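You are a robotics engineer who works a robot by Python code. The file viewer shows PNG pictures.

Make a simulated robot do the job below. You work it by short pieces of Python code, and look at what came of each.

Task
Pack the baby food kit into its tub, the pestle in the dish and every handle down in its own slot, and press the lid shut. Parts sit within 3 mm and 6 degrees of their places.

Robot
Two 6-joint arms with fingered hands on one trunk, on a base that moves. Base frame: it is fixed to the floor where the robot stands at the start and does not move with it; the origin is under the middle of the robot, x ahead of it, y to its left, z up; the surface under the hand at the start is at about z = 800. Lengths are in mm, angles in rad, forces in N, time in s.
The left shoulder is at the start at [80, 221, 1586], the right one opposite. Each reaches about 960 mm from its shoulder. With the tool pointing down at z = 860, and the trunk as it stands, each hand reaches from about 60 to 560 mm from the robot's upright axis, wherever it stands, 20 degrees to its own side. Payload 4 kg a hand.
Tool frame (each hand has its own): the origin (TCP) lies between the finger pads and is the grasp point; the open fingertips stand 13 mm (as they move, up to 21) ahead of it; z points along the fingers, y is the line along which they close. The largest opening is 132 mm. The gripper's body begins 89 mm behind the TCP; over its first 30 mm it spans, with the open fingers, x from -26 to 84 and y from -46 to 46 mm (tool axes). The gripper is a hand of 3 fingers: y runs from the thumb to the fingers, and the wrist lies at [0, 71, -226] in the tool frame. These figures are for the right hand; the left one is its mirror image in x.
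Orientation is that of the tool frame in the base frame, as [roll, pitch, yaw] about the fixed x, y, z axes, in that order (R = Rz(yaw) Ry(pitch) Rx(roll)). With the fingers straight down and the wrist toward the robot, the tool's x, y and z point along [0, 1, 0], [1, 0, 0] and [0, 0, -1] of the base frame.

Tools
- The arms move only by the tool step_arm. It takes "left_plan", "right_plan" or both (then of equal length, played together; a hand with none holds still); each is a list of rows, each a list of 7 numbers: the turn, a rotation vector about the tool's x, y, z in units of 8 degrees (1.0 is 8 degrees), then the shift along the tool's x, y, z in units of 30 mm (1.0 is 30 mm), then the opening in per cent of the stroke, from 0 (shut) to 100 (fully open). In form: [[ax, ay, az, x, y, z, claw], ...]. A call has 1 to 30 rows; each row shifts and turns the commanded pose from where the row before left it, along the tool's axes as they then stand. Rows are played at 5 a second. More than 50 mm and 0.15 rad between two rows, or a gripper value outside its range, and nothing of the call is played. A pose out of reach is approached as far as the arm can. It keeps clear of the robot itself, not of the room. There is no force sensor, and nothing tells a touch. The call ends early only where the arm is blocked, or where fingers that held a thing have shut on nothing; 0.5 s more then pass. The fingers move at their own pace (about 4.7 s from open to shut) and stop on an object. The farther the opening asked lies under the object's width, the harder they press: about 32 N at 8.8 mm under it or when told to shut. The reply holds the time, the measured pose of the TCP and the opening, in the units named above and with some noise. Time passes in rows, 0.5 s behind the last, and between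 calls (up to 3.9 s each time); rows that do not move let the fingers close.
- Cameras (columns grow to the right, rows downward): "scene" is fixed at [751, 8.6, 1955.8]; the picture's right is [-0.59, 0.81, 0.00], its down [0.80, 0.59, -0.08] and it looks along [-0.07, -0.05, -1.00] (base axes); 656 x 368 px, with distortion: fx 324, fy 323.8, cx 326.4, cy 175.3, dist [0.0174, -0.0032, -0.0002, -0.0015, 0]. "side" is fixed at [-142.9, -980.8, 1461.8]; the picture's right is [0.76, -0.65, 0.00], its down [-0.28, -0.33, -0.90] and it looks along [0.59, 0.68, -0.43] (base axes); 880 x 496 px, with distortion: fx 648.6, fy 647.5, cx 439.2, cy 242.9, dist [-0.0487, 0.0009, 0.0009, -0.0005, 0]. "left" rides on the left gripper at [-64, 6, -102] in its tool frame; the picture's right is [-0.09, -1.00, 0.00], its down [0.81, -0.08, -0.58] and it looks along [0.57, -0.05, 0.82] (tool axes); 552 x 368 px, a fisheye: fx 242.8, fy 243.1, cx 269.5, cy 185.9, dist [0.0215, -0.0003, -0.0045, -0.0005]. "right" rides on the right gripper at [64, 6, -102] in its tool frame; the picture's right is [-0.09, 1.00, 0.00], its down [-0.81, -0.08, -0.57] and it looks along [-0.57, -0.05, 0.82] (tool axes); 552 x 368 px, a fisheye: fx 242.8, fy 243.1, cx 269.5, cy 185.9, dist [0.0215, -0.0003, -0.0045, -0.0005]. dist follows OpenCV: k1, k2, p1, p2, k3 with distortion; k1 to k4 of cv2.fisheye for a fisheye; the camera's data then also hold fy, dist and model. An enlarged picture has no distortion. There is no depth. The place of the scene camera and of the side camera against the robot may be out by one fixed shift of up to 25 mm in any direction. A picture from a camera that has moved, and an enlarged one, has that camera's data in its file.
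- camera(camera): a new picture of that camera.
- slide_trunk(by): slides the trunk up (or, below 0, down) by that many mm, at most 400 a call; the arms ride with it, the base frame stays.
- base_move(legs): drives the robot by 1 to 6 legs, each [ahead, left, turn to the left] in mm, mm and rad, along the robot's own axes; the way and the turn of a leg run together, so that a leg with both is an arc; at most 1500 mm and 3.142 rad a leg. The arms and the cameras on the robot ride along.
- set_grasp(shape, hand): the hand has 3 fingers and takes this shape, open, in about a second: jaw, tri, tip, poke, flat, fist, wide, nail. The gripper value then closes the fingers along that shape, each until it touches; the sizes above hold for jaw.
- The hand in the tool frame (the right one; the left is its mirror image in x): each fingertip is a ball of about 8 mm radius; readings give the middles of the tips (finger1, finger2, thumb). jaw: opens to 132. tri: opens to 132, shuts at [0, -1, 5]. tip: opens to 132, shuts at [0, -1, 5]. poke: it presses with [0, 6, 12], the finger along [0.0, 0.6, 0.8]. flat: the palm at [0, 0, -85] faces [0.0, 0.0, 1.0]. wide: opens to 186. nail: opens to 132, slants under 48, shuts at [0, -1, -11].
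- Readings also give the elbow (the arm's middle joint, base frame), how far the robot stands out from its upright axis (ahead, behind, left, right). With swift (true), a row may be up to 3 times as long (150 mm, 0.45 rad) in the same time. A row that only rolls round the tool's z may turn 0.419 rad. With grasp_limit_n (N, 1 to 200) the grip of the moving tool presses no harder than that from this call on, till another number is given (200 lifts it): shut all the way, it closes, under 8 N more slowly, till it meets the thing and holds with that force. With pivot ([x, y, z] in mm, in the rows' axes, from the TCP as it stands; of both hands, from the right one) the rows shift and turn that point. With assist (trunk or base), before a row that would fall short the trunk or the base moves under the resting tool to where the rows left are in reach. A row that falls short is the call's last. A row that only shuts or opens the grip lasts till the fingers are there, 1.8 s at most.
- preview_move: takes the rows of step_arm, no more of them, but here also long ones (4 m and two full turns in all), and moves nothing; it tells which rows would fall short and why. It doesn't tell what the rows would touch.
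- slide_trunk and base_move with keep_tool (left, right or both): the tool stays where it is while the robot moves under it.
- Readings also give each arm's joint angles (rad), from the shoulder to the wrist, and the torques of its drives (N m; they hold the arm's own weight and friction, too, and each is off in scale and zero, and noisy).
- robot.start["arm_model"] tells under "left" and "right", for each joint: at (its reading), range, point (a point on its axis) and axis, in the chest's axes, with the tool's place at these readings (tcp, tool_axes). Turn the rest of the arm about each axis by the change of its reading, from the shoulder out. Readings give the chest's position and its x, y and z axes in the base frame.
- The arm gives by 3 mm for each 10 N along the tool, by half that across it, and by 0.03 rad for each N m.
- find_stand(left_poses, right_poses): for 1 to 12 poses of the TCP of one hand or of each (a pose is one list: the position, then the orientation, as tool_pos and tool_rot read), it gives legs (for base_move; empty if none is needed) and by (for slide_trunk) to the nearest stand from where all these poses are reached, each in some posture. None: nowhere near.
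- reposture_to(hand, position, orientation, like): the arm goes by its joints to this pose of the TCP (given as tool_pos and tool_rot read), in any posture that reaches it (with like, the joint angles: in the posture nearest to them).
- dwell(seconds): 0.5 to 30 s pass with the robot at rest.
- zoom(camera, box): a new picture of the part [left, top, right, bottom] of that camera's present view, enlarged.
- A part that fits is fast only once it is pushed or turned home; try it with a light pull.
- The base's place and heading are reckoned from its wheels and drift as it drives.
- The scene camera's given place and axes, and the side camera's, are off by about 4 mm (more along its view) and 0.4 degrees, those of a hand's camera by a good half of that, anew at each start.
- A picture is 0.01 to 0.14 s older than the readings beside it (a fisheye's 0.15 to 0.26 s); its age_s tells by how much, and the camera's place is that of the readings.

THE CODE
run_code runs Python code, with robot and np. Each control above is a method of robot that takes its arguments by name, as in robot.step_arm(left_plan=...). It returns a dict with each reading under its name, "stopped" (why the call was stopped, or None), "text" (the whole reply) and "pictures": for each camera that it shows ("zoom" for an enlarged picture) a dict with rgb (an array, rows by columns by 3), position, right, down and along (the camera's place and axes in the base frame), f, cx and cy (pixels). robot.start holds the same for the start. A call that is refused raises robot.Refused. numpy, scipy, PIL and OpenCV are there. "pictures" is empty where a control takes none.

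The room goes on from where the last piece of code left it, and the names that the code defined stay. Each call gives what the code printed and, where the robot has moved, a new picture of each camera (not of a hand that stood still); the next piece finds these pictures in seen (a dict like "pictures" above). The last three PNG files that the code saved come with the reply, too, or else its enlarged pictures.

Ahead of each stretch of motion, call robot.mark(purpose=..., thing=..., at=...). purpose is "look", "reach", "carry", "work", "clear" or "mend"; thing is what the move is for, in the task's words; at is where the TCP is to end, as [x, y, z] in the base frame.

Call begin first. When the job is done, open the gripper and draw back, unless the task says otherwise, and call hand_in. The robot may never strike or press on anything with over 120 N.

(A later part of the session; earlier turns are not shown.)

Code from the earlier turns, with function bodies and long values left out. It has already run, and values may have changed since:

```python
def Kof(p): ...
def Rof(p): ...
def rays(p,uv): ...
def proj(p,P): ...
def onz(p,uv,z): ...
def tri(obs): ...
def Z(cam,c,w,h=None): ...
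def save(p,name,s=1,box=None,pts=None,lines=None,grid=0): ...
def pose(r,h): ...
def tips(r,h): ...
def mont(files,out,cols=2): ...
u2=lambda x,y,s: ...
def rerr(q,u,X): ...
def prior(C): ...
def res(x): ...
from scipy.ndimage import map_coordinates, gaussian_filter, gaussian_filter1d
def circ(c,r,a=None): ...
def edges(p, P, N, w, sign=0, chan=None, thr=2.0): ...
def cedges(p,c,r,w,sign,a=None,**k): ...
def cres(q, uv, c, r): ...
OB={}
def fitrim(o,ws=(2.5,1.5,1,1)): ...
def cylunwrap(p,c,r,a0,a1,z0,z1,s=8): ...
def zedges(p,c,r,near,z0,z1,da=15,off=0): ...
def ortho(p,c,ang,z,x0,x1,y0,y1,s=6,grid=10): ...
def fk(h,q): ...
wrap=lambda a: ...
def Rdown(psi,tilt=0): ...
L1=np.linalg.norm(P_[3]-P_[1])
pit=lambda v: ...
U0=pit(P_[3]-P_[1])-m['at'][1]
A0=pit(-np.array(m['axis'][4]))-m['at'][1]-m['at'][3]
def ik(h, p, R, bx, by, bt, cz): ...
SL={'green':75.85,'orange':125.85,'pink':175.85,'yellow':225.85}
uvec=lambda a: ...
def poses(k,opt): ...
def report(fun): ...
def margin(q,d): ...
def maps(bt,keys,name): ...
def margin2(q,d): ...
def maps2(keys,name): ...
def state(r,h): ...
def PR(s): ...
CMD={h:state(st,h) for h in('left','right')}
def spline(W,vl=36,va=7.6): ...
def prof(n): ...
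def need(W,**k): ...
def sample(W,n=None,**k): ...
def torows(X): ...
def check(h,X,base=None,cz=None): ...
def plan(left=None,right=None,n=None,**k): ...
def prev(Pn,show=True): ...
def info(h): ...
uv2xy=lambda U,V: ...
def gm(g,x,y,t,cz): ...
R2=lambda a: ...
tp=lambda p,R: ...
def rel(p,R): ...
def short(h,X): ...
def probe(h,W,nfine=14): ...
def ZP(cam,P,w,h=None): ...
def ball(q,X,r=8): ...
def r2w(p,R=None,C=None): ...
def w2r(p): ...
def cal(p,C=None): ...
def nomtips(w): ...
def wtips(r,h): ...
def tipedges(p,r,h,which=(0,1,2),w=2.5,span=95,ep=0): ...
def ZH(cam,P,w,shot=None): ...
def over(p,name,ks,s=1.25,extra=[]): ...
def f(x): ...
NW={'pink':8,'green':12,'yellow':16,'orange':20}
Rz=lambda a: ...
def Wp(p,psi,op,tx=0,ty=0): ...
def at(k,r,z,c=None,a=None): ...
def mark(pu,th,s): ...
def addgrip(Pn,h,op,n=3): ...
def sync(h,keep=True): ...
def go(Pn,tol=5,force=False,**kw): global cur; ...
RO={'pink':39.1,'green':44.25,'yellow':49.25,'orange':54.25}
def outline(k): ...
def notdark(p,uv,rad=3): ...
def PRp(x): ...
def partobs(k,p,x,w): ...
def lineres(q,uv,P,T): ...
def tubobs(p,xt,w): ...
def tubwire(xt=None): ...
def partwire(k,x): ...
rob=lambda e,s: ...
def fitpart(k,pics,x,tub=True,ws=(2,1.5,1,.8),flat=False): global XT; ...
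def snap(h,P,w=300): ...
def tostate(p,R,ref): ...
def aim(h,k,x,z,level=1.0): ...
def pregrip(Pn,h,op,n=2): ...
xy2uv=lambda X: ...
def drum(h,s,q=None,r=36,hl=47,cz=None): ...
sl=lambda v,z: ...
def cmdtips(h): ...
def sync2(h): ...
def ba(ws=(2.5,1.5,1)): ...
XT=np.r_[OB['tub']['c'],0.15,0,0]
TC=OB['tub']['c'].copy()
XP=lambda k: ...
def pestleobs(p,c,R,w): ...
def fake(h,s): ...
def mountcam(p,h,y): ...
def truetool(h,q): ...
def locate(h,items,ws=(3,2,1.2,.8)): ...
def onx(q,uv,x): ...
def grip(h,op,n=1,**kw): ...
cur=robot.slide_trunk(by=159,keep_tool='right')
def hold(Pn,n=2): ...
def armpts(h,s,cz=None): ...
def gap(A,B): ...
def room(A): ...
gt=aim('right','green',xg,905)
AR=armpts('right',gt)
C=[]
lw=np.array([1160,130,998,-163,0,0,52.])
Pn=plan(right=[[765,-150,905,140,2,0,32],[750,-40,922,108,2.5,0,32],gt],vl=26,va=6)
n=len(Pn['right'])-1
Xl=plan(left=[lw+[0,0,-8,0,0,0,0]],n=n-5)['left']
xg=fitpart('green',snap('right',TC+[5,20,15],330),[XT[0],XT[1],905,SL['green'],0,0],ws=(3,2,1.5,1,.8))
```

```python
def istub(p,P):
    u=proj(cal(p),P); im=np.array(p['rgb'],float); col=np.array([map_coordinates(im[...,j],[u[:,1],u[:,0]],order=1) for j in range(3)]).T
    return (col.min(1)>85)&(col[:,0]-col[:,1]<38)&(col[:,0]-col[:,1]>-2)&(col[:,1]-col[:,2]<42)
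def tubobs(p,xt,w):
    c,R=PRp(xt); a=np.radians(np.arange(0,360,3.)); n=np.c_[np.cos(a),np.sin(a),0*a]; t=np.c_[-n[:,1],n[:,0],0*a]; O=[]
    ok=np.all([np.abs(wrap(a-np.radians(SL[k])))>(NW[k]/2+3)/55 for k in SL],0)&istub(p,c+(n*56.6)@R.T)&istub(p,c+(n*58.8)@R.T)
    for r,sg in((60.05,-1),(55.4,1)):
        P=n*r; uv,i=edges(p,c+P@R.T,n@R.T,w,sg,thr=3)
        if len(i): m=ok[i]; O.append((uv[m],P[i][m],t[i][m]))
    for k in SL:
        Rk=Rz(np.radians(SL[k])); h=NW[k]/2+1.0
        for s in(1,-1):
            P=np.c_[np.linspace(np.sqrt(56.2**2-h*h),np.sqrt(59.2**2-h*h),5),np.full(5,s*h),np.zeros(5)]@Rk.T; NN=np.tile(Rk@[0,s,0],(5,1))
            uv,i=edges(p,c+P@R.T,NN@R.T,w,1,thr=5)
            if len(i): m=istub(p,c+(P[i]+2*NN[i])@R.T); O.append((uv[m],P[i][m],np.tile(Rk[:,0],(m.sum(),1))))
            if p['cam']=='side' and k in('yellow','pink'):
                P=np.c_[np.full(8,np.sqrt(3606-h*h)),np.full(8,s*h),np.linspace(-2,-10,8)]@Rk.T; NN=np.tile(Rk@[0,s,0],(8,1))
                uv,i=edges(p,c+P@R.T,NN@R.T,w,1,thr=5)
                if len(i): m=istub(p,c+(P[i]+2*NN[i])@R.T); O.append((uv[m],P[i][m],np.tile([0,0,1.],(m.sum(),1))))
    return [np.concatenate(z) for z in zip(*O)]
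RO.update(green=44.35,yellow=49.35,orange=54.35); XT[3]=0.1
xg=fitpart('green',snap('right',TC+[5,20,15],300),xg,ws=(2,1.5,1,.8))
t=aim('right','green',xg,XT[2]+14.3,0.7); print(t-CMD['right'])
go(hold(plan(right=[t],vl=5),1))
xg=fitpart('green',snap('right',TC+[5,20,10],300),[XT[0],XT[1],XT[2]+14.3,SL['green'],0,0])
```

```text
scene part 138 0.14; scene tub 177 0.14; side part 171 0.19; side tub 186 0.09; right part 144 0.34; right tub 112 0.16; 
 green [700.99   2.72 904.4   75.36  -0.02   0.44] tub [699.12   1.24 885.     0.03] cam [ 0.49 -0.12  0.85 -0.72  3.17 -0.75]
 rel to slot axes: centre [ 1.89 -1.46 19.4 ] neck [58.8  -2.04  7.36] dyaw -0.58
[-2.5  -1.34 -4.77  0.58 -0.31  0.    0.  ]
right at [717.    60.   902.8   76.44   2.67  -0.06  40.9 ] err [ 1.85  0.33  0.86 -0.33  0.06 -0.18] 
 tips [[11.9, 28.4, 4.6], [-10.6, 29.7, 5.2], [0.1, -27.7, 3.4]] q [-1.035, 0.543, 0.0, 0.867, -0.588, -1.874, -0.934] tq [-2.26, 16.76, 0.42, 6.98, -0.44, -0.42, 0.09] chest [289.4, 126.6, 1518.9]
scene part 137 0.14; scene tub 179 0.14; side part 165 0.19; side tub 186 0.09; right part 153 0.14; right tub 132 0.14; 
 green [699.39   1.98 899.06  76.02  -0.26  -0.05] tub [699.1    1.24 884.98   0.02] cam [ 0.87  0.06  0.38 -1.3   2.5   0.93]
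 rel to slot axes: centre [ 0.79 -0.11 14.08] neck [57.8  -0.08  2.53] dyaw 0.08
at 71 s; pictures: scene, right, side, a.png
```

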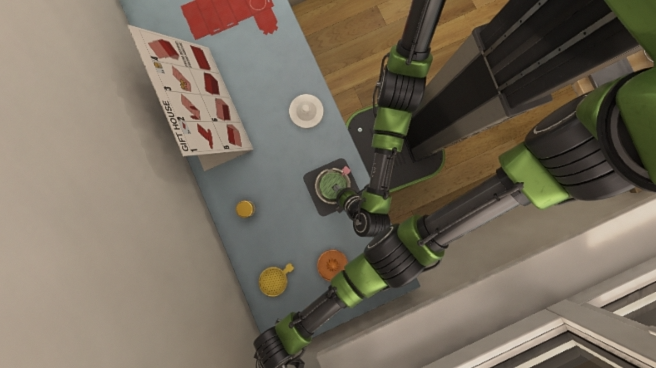

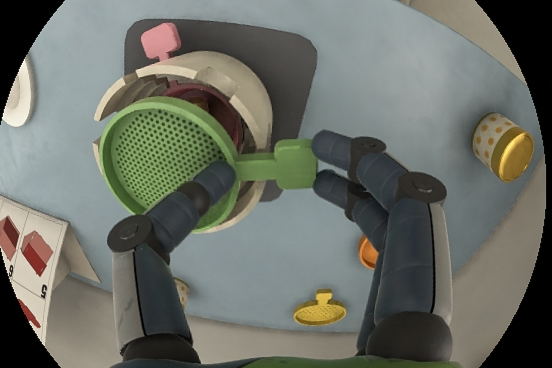

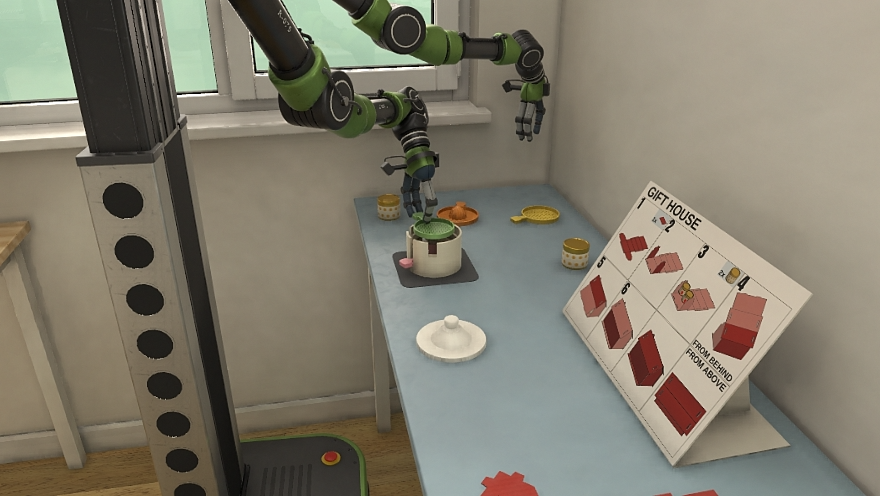

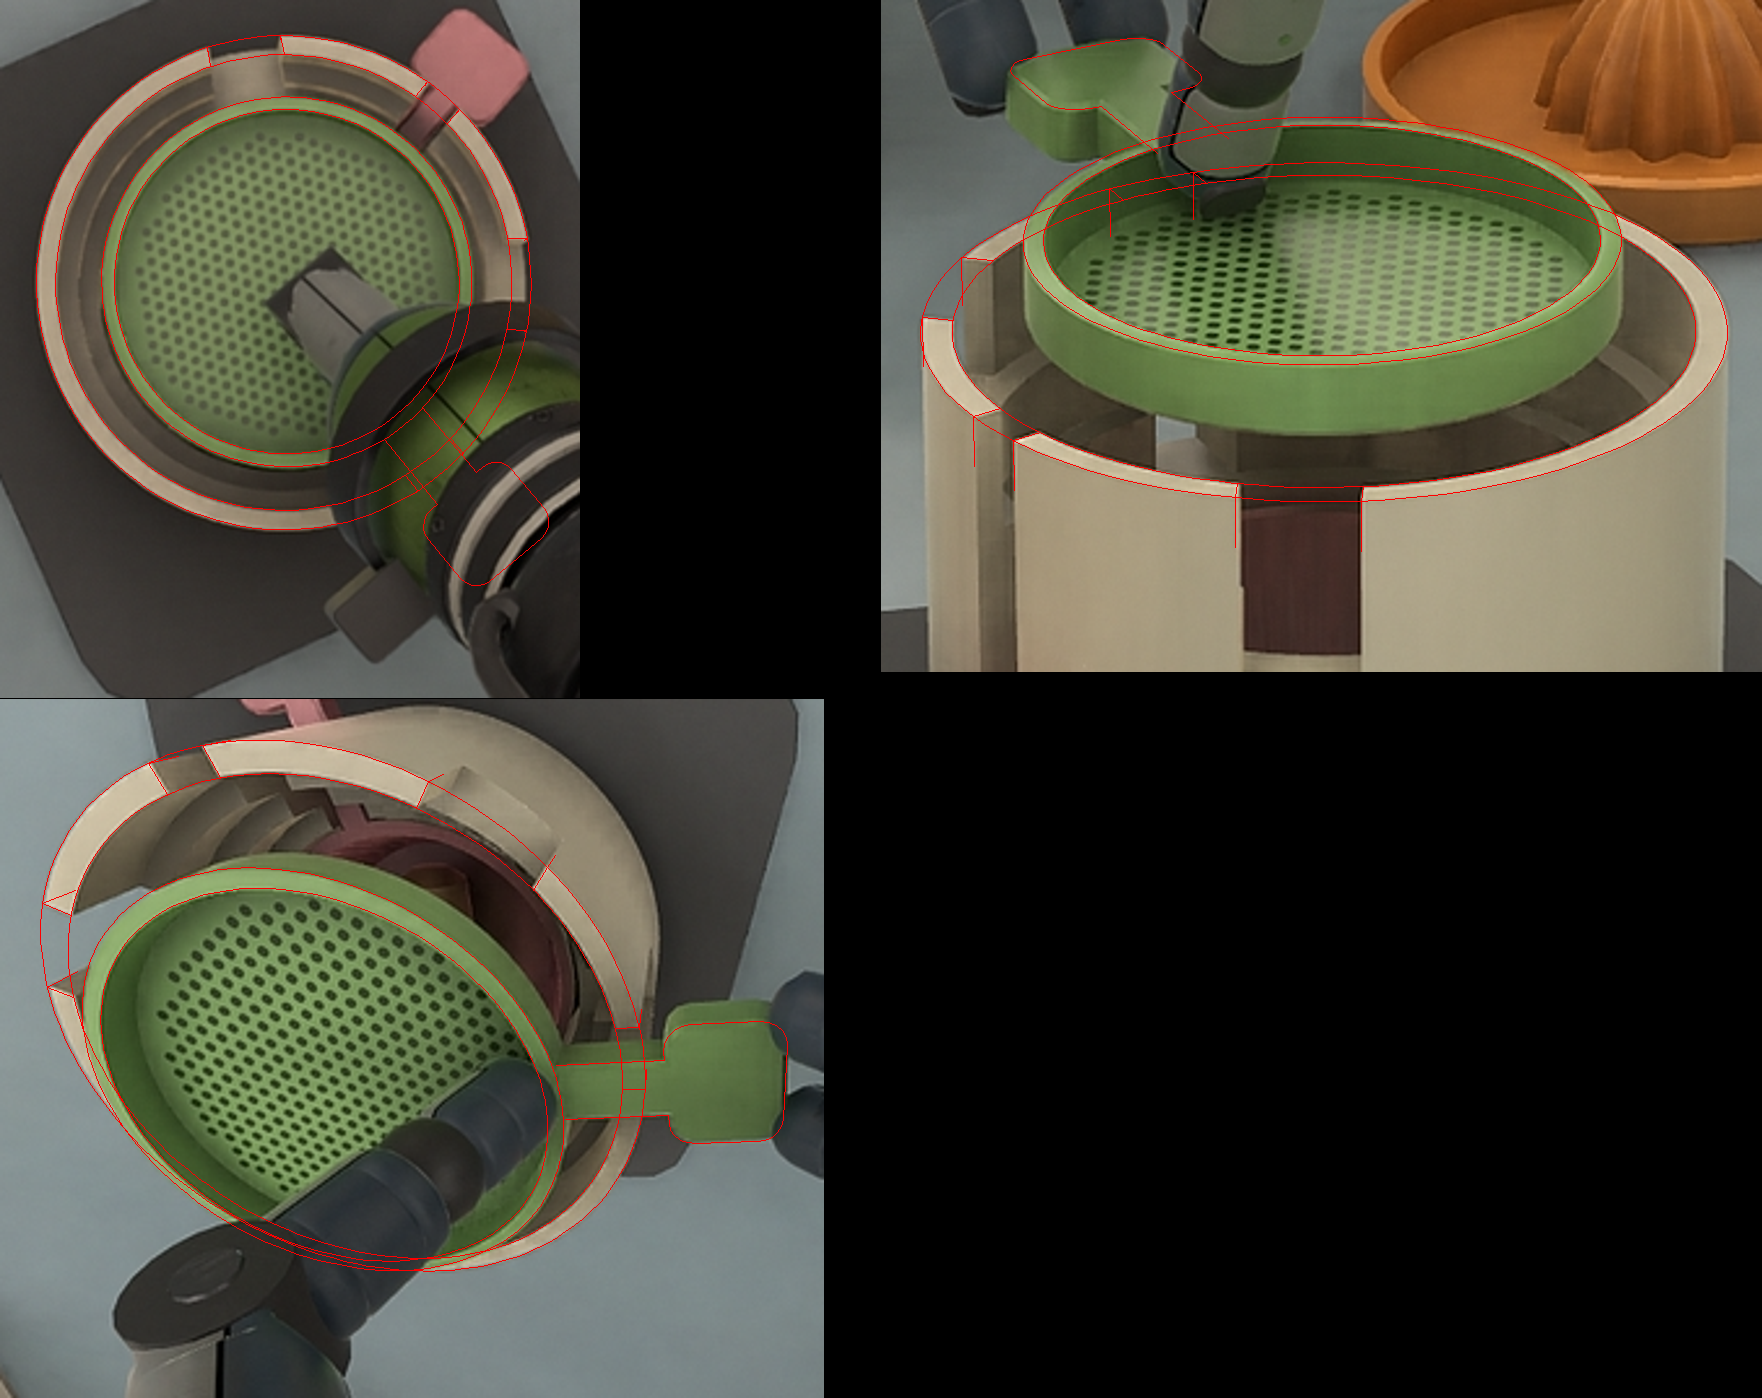

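```python
t=aim('right','green',xg,867.5,0.0)
go(hold(plan(right=[t],vl=7),1))
xg=fitpart('green',snap('right',TC+[5,20,-15],320),[XT[0],XT[1],867.5,SL['green'],0,0])
```

```text
right at [716.5   59.7  872.5   76.5    2.84   0.11  40.9 ] err [ 1.57  0.78  2.13 -0.19  0.23 -0.01] 
 tips [[11.9, 28.4, 4.6], [-10.6, 29.7, 5.2], [0.1, -27.7, 3.4]] q [-1.033, 0.597, 0.0, 0.679, -0.571, -1.765, -0.862] tq [-2.07, 17.42, 0.76, 5.34, -0.46, -0.35, 0.07] chest [289.5, 126.7, 1518.9]
scene part 134 0.14; scene tub 177 0.14; side part 91 0.18; side tub 237 0.09; right part 145 0.21; right tub 193 0.01; 
 green [699.36   0.96 868.57  75.97   0.24   0.75] tub [699.21   1.24 884.92   0.05] cam [ 0.02  1.42 -0.08 -1.86  0.04 -0.74]
 rel to slot axes: centre [ -0.24  -0.22 -16.34] neck [ 56.6   -0.17 -28.69] dyaw 0.0
at 73 s; pictures: scene, right, side, a.png
```

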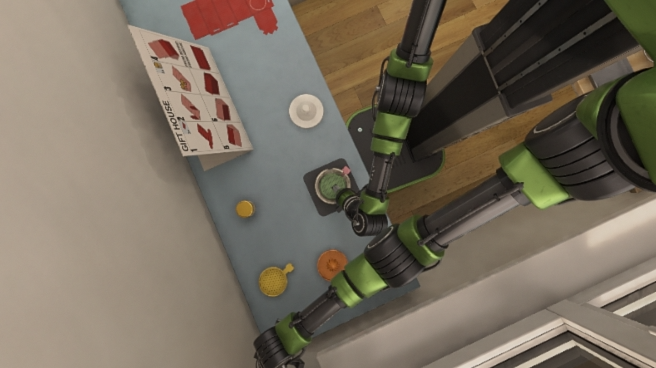

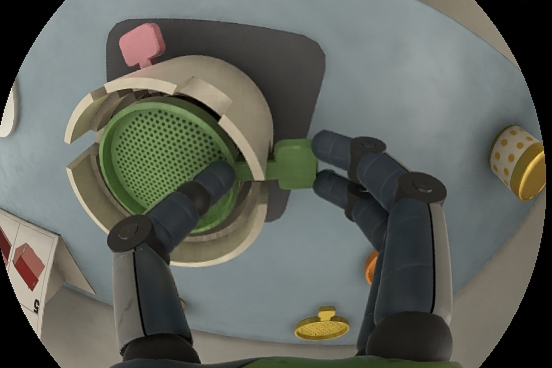

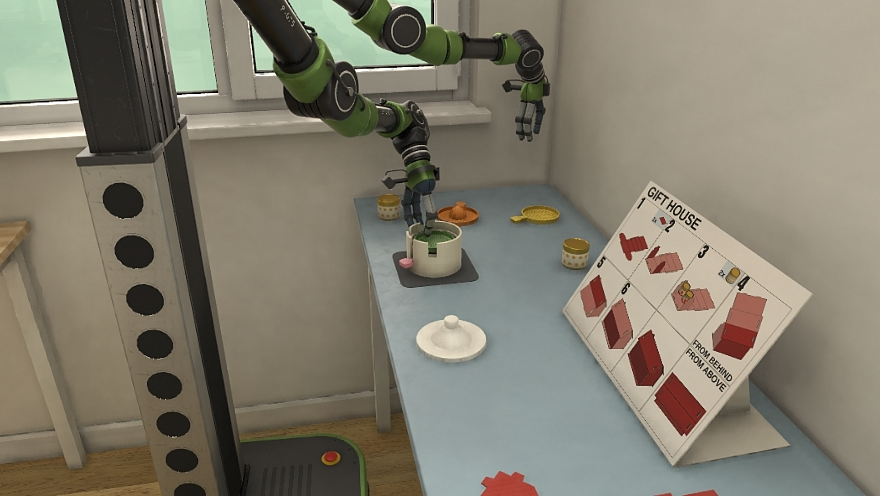

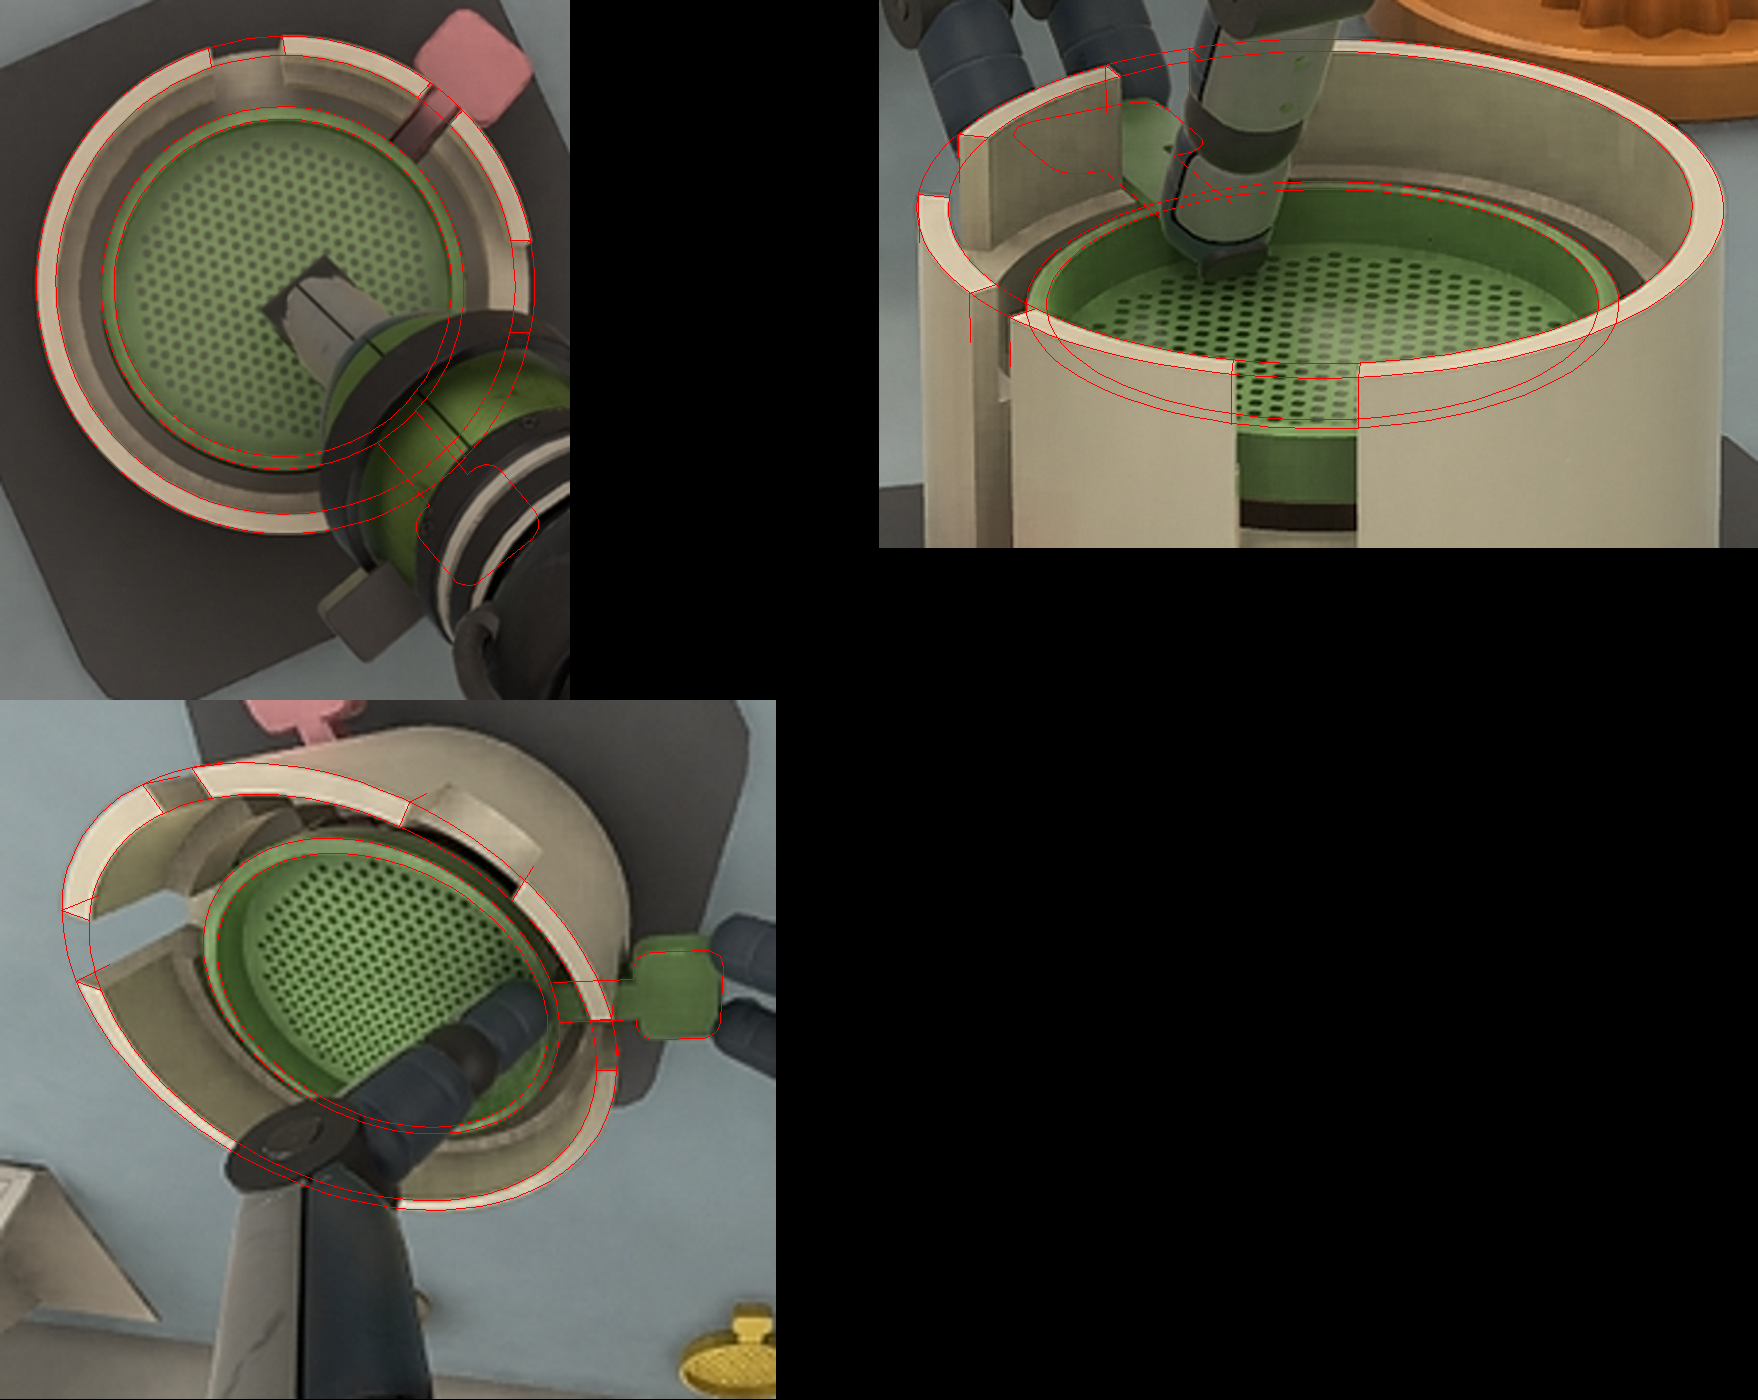

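```python
t=CMD['right']+[-0.1,0.2,-16.2,0,0,0,0]
go(hold(plan(right=[t],vl=5),1))
xg=fitpart('green',snap('right',TC+[5,20,-25],340),[XT[0],XT[1],852,SL['green'],0,0])
```

```text
right at [718.3   59.7  855.6   76.39   2.84   0.06  40.8 ] err [ 3.47  0.58  1.43 -0.3   0.23 -0.07] 
 tips [[11.9, 28.4, 4.6], [-10.6, 29.7, 5.2], [0.1, -27.7, 3.4]] q [-1.033, 0.653, 0.0, 0.527, -0.562, -1.682, -0.808] tq [-2.06, 17.22, 0.73, 5.7, -0.37, -0.44, -0.08] chest [289.4, 126.5, 1518.9]
scene part 114 0.15; scene tub 177 0.14; side part 63 0.19; side tub 232 0.09; right part 97 0.18; right tub 188 0.0; 
 green [699.74   1.51 852.25  76.07   0.17   0.49] tub [699.14   1.15 884.97   0.04] cam [ 1.19  0.44 -0.09 -0.65 -0.    0.66]
 rel to slot axes: centre [  0.49  -0.5  -32.72] neck [ 57.39  -0.36 -44.8 ] dyaw 0.11
at 75 s; pictures: scene, right, side, a.png
```

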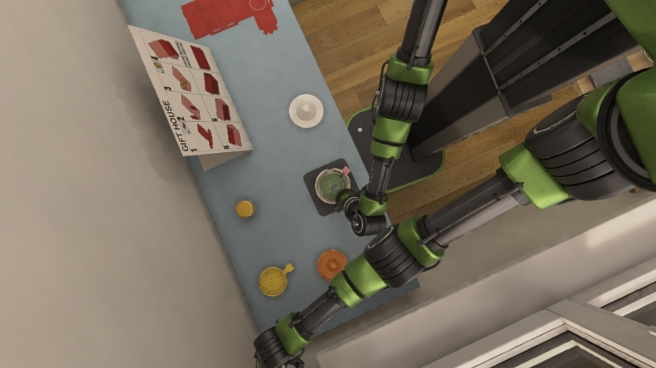

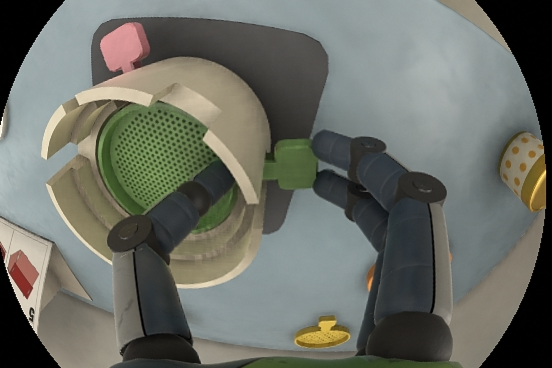

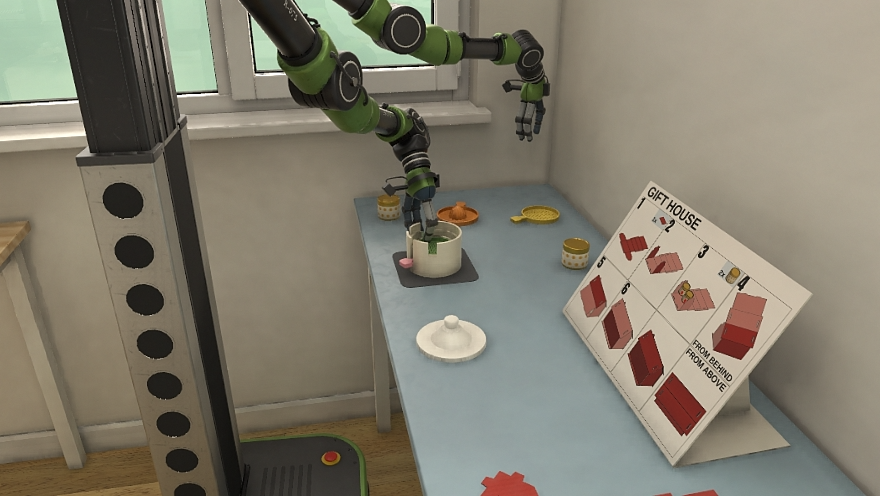

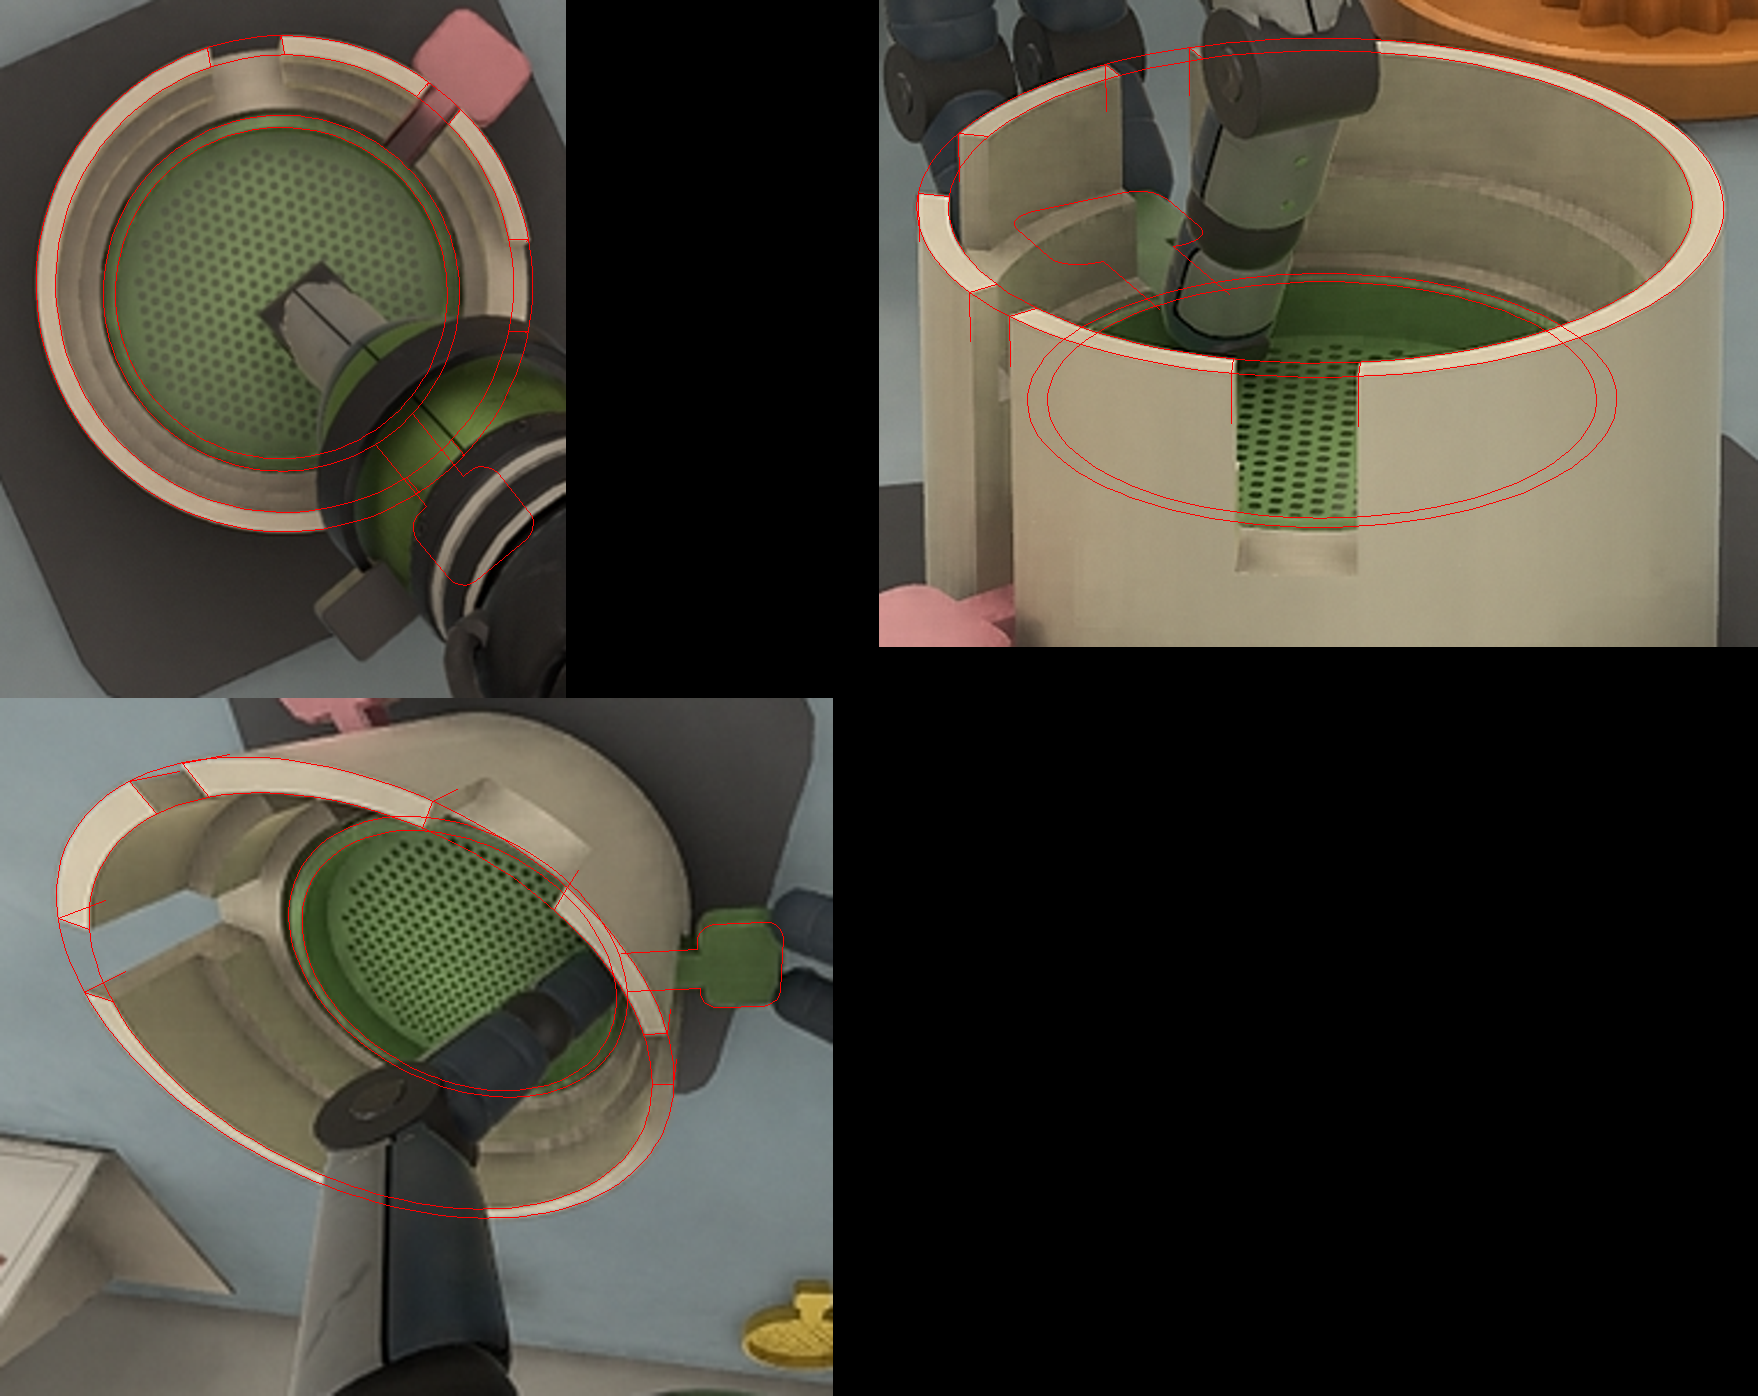

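```python
CMD['right'][6]=51
up=CMD['right']+[0,0,54,0,0,0,0]
mark('clear','sieve',up); go(pregrip(plan(right=[up],vl=18),'right',51,2))
rp=np.array([612,-308,925,108,0,0,51.])
ya=np.degrees(OB['yellow']['a'])-360; g=Wp(at('yellow',65.7,815.3),ya,52,1.7)
yt=Wp(at('yellow',65.7,905,TC,np.radians(SL['yellow'])),SL['yellow']-360,30,3)
print('gap at yellow place',gap(armpts('right',rp),armpts('left',yt)))
Pr=plan(right=[[700,-20,925,86,1,0,51],rp])['right']; Pl=plan(left=[[1060,65,900,-186,1,0,52],g+[0,0,20,0,0,0,0]],vl=28)['left']; print(len(Pr),len(Pl))
n=max(len(Pr),len(Pl)+6); Pn={'right':np.r_[Pr,np.repeat(Pr[-1:],n-len(Pr),0)],'left':np.r_[np.repeat(Pl[:1],n-len(Pl),0),Pl]}
gs=[round(gap(armpts('right',a),armpts('left',b))) for a,b in zip(Pn['right'],Pn['left'])]; print(gs); prev(Pn)
if min(gs)>25:
    mark('reach','grater',g); go(hold(Pn,2))
    d=locate('left',[(ZH('left',at('yellow',25,812),280),'yellow')])
    xg=fitpart('green',[ZP('scene',TC,109),ZP('side',TC,147)],xg)
```

```text
right at [716.8   59.2  909.1   76.5    2.84   0.06  49.7 ] err [ 1.97  0.08  0.93 -0.19  0.23 -0.07] 
 tips [[12.2, 33.4, 4.8], [-12.0, 33.0, 4.7], [0.1, -34.6, 3.9]] q [-1.033, 0.536, 0.0, 0.899, -0.593, -1.895, -0.951] tq [-1.83, 16.88, 0.58, 5.87, -0.39, -0.33, 0.15] chest [289.3, 126.5, 1518.9]
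gap at yellow place 28.945240167100934
14 12
[38, 42, 51, 73, 100, 130, 161, 187, 210, 234, 262, 292, 311, 317, 313, 311, 309, 308]
right 17 rows
 min [ -1.04   0.01   0.     0.9   -0.71  -1.91  -2.2  531.02] 
 max [ -0.23   0.54   0.     1.7   -0.55  -1.28  -0.96 679.31] 
 step [ 0.09  0.08  0.    0.15  0.04  0.07  0.14 24.15]
left 17 rows
 min [  0.19   0.47   0.     0.65  -0.44  -0.92  -2.89 669.67] 
 max [  0.35   0.82   0.     0.97  -0.18  -0.55  -2.43 703.96] 
 step [0.02 0.07 0.   0.09 0.04 0.08 0.07 9.54]
every row is in reach
left fingertips at the last pose, as now bent (base frame): [[1002.0, 62.0, 830.0], [995.0, 39.0, 830.0], [1065.0, 33.0, 834.0]]
right fingertips at the last pose, as now bent (base frame): [[591.0, -279.0, 922.0], [613.0, -272.0, 922.0], [622.0, -339.0, 923.0]]
right at [ 611.4  -306.1   925.5   107.68    0.15   -0.06   49.7 ] err [-0.6   1.9   0.5  -0.32  0.15 -0.06] 
 tips [[12.2, 33.4, 4.8], [-12.0, 33.0, 4.7], [0.1, -34.6, 3.9]] q [-0.227, 0.007, 0.0, 1.695, -0.559, -1.265, -2.192] tq [-2.27, 9.2, 0.36, 7.71, -0.54, 0.06, 0.13] chest [287.3, 127.1, 1519.2]
left at [1032.8    42.3   836.3   165.09    1.81   -0.29   51.9 ] err [ 2.64  0.9   1.    0.03  0.11 -0.29] 
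 tips [[-12.3, 33.9, 4.7], [11.3, 34.2, 5.6], [-0.6, -34.9, 4.1]] q [0.188, 0.492, 0.0, 0.752, -0.199, -0.524, -2.864] tq [1.26, 16.52, 1.2, 5.95, -0.01, 0.53, -0.04] chest [287.3, 127.1, 1519.2]
[('yellow', 153, 0.1)] [-0.64 -1.   -0.2  -0.21 -2.27  2.55]
true [1032.89   41.28  836.   -195.3     1.89   -0.27   52.  ] true-reported [ 0.09 -1.02 -0.3  -0.39  0.08  0.02] true-cmd [ 2.73 -0.12  0.7  -0.36  0.19 -0.27]
scene part 193 0.15; scene tub 224 0.14; side part 84 0.23; side tub 252 0.09; 
 green [699.62   1.54 852.22  76.27   0.67  -0.2 ] tub [699.19   1.28 884.95   0.04] cam [-0. -0.  0.  0.  0.  0.]
 rel to slot axes: centre [  0.36  -0.36 -32.73] neck [ 57.4    0.08 -44.13] dyaw 0.31
at 83 s; pictures: scene, right, left, side, b.png, a.png
```

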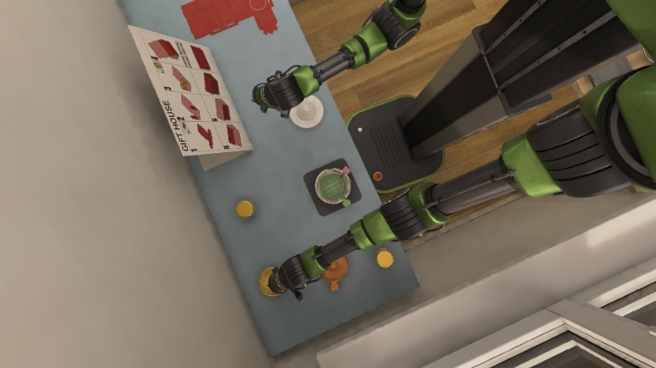

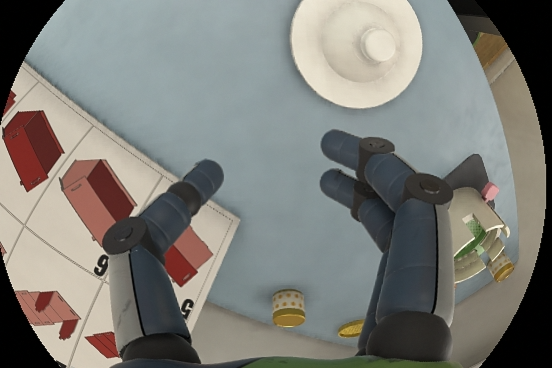

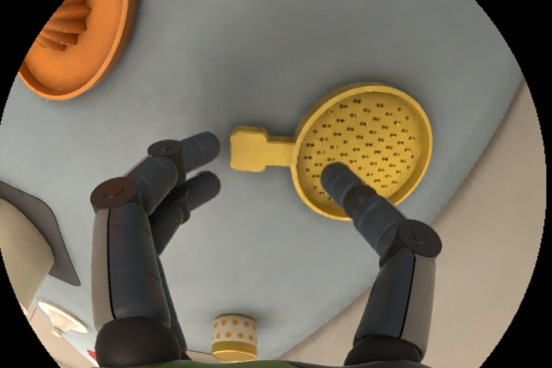

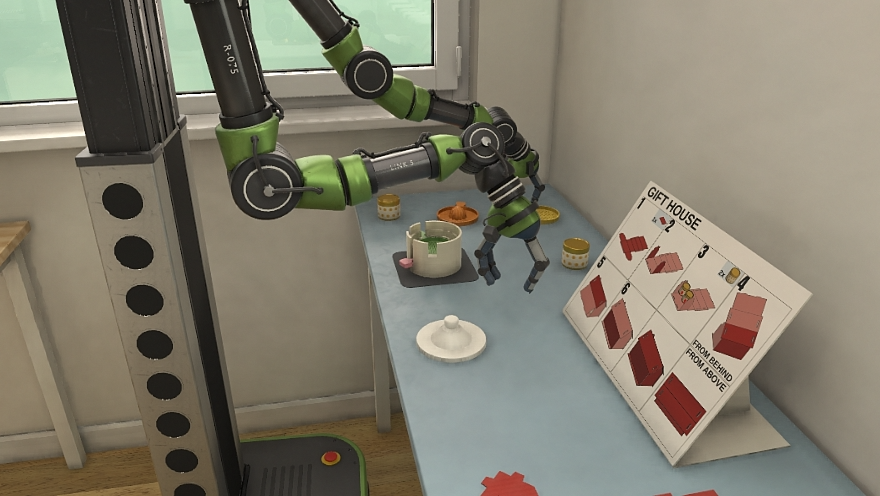

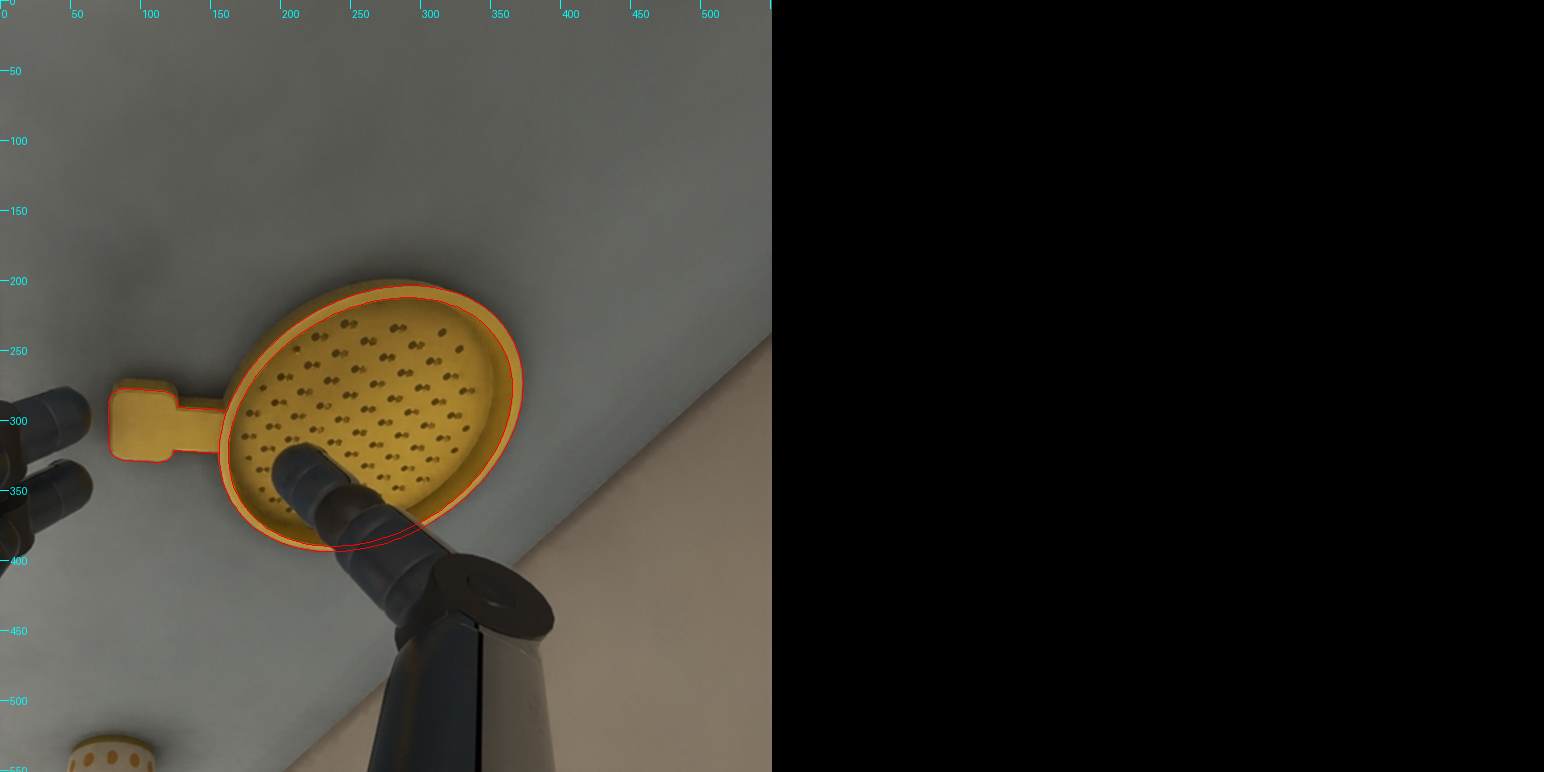

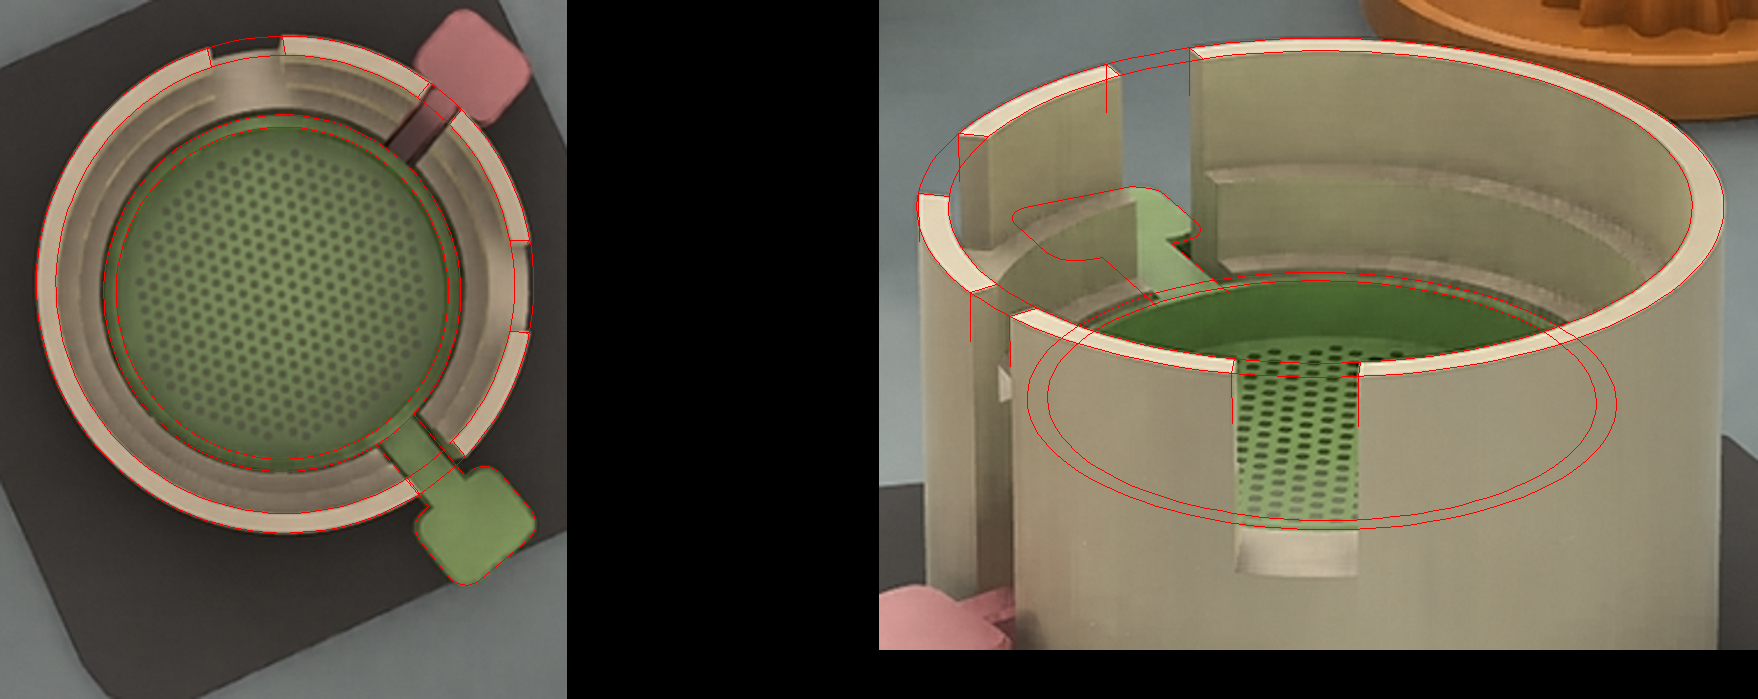

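```python
g1=g.copy(); g1[:6]-=[2.2,-0.1,2.0,-0.3,0.1,-0.2]; g1[6]=49
go(hold(plan(left=[g1+[0,0,9,0,0,0,0],g1],vl=7),1))
d=locate('left',[(ZH('left',at('yellow',25,812),290),'yellow')]); e=(CMD['left']+d-g)[:6]; print('true-target',e)
if np.linalg.norm(e[:2])<2 and e[2]<0.8:
    grip('left',27,3,grasp_limit_n=12)
    mark('carry','grater',yt-[0,0,37,0,0,0,0]); go(hold(plan(left=[CMD['left']+[0,0,27,0,0,0,0]],vl=9),1))
    xy=fitpart('yellow',snap('left',at('yellow',20,835),300),XP('yellow')+[0,0,25,0,0,0],tub=False,ws=(3,2,1.5,1,.8))
```

```text
left at [1029.8    41.3   815.3   165.55    1.92    0.     48.8 ] err [ 1.84 -0.2   2.    0.19  0.32 -0.2 ] 
 tips [[-12.0, 33.0, 5.0], [12.3, 32.0, 5.1], [-0.8, -33.0, 3.8]] q [0.188, 0.541, 0.0, 0.597, -0.244, -0.422, -2.805] tq [0.88, 15.11, 0.71, 5.26, 0.07, 0.21, -0.07] chest [287.7, 126.5, 1520.0]
[('yellow', 165, 0.11)] [-0.97 -1.27  0.02 -0.97 -2.81  0.01]
true [1030.64   41.46  815.34 -194.71    1.81    0.09   49.  ] true-reported [ 0.84  0.16  0.04 -0.26 -0.12  0.09] true-cmd [ 2.68 -0.05  2.04 -0.07  0.21 -0.11]
true-target [0.48 0.05 0.04 0.23 0.11 0.09]
left at [1029.8    41.4   815.    165.66    1.92    0.     36.8 ] err [ 1.84 -0.1   1.7   0.31  0.32 -0.2 ] 
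 tips [[-11.4, 25.1, 5.7], [11.9, 26.2, 5.2], [-0.8, -24.2, 2.5]] q [0.188, 0.545, 0.0, 0.592, -0.248, -0.421, -2.801] tq [0.56, 15.89, 1.4, 4.72, 0.06, 0.38, 0.02] chest [287.6, 126.7, 1520.0]
left at [1029.9    41.2   840.8   165.55    1.64    0.06   36.2 ] err [ 1.94 -0.3   0.5   0.19  0.04 -0.14] 
 tips [[-11.4, 25.1, 5.7], [11.6, 24.9, 5.1], [-0.2, -26.3, 3.2]] q [0.188, 0.475, 0.0, 0.796, -0.188, -0.555, -2.866] tq [0.77, 15.97, 0.66, 6.6, -0.08, 0.5, 0.05] chest [288.2, 126.6, 1520.0]
scene part 60 0.01; side part 106 0.12; left part 170 0.14; 
 yellow [1089.64   31.06  835.56  165.15    0.03   -0.85] tub [699.19   1.28 884.95   0.04] cam [ 0.79 -1.06 -0.18  1.6   1.33 -1.48]
at 87 s; pictures: scene, left, side, b.png, a.png
```

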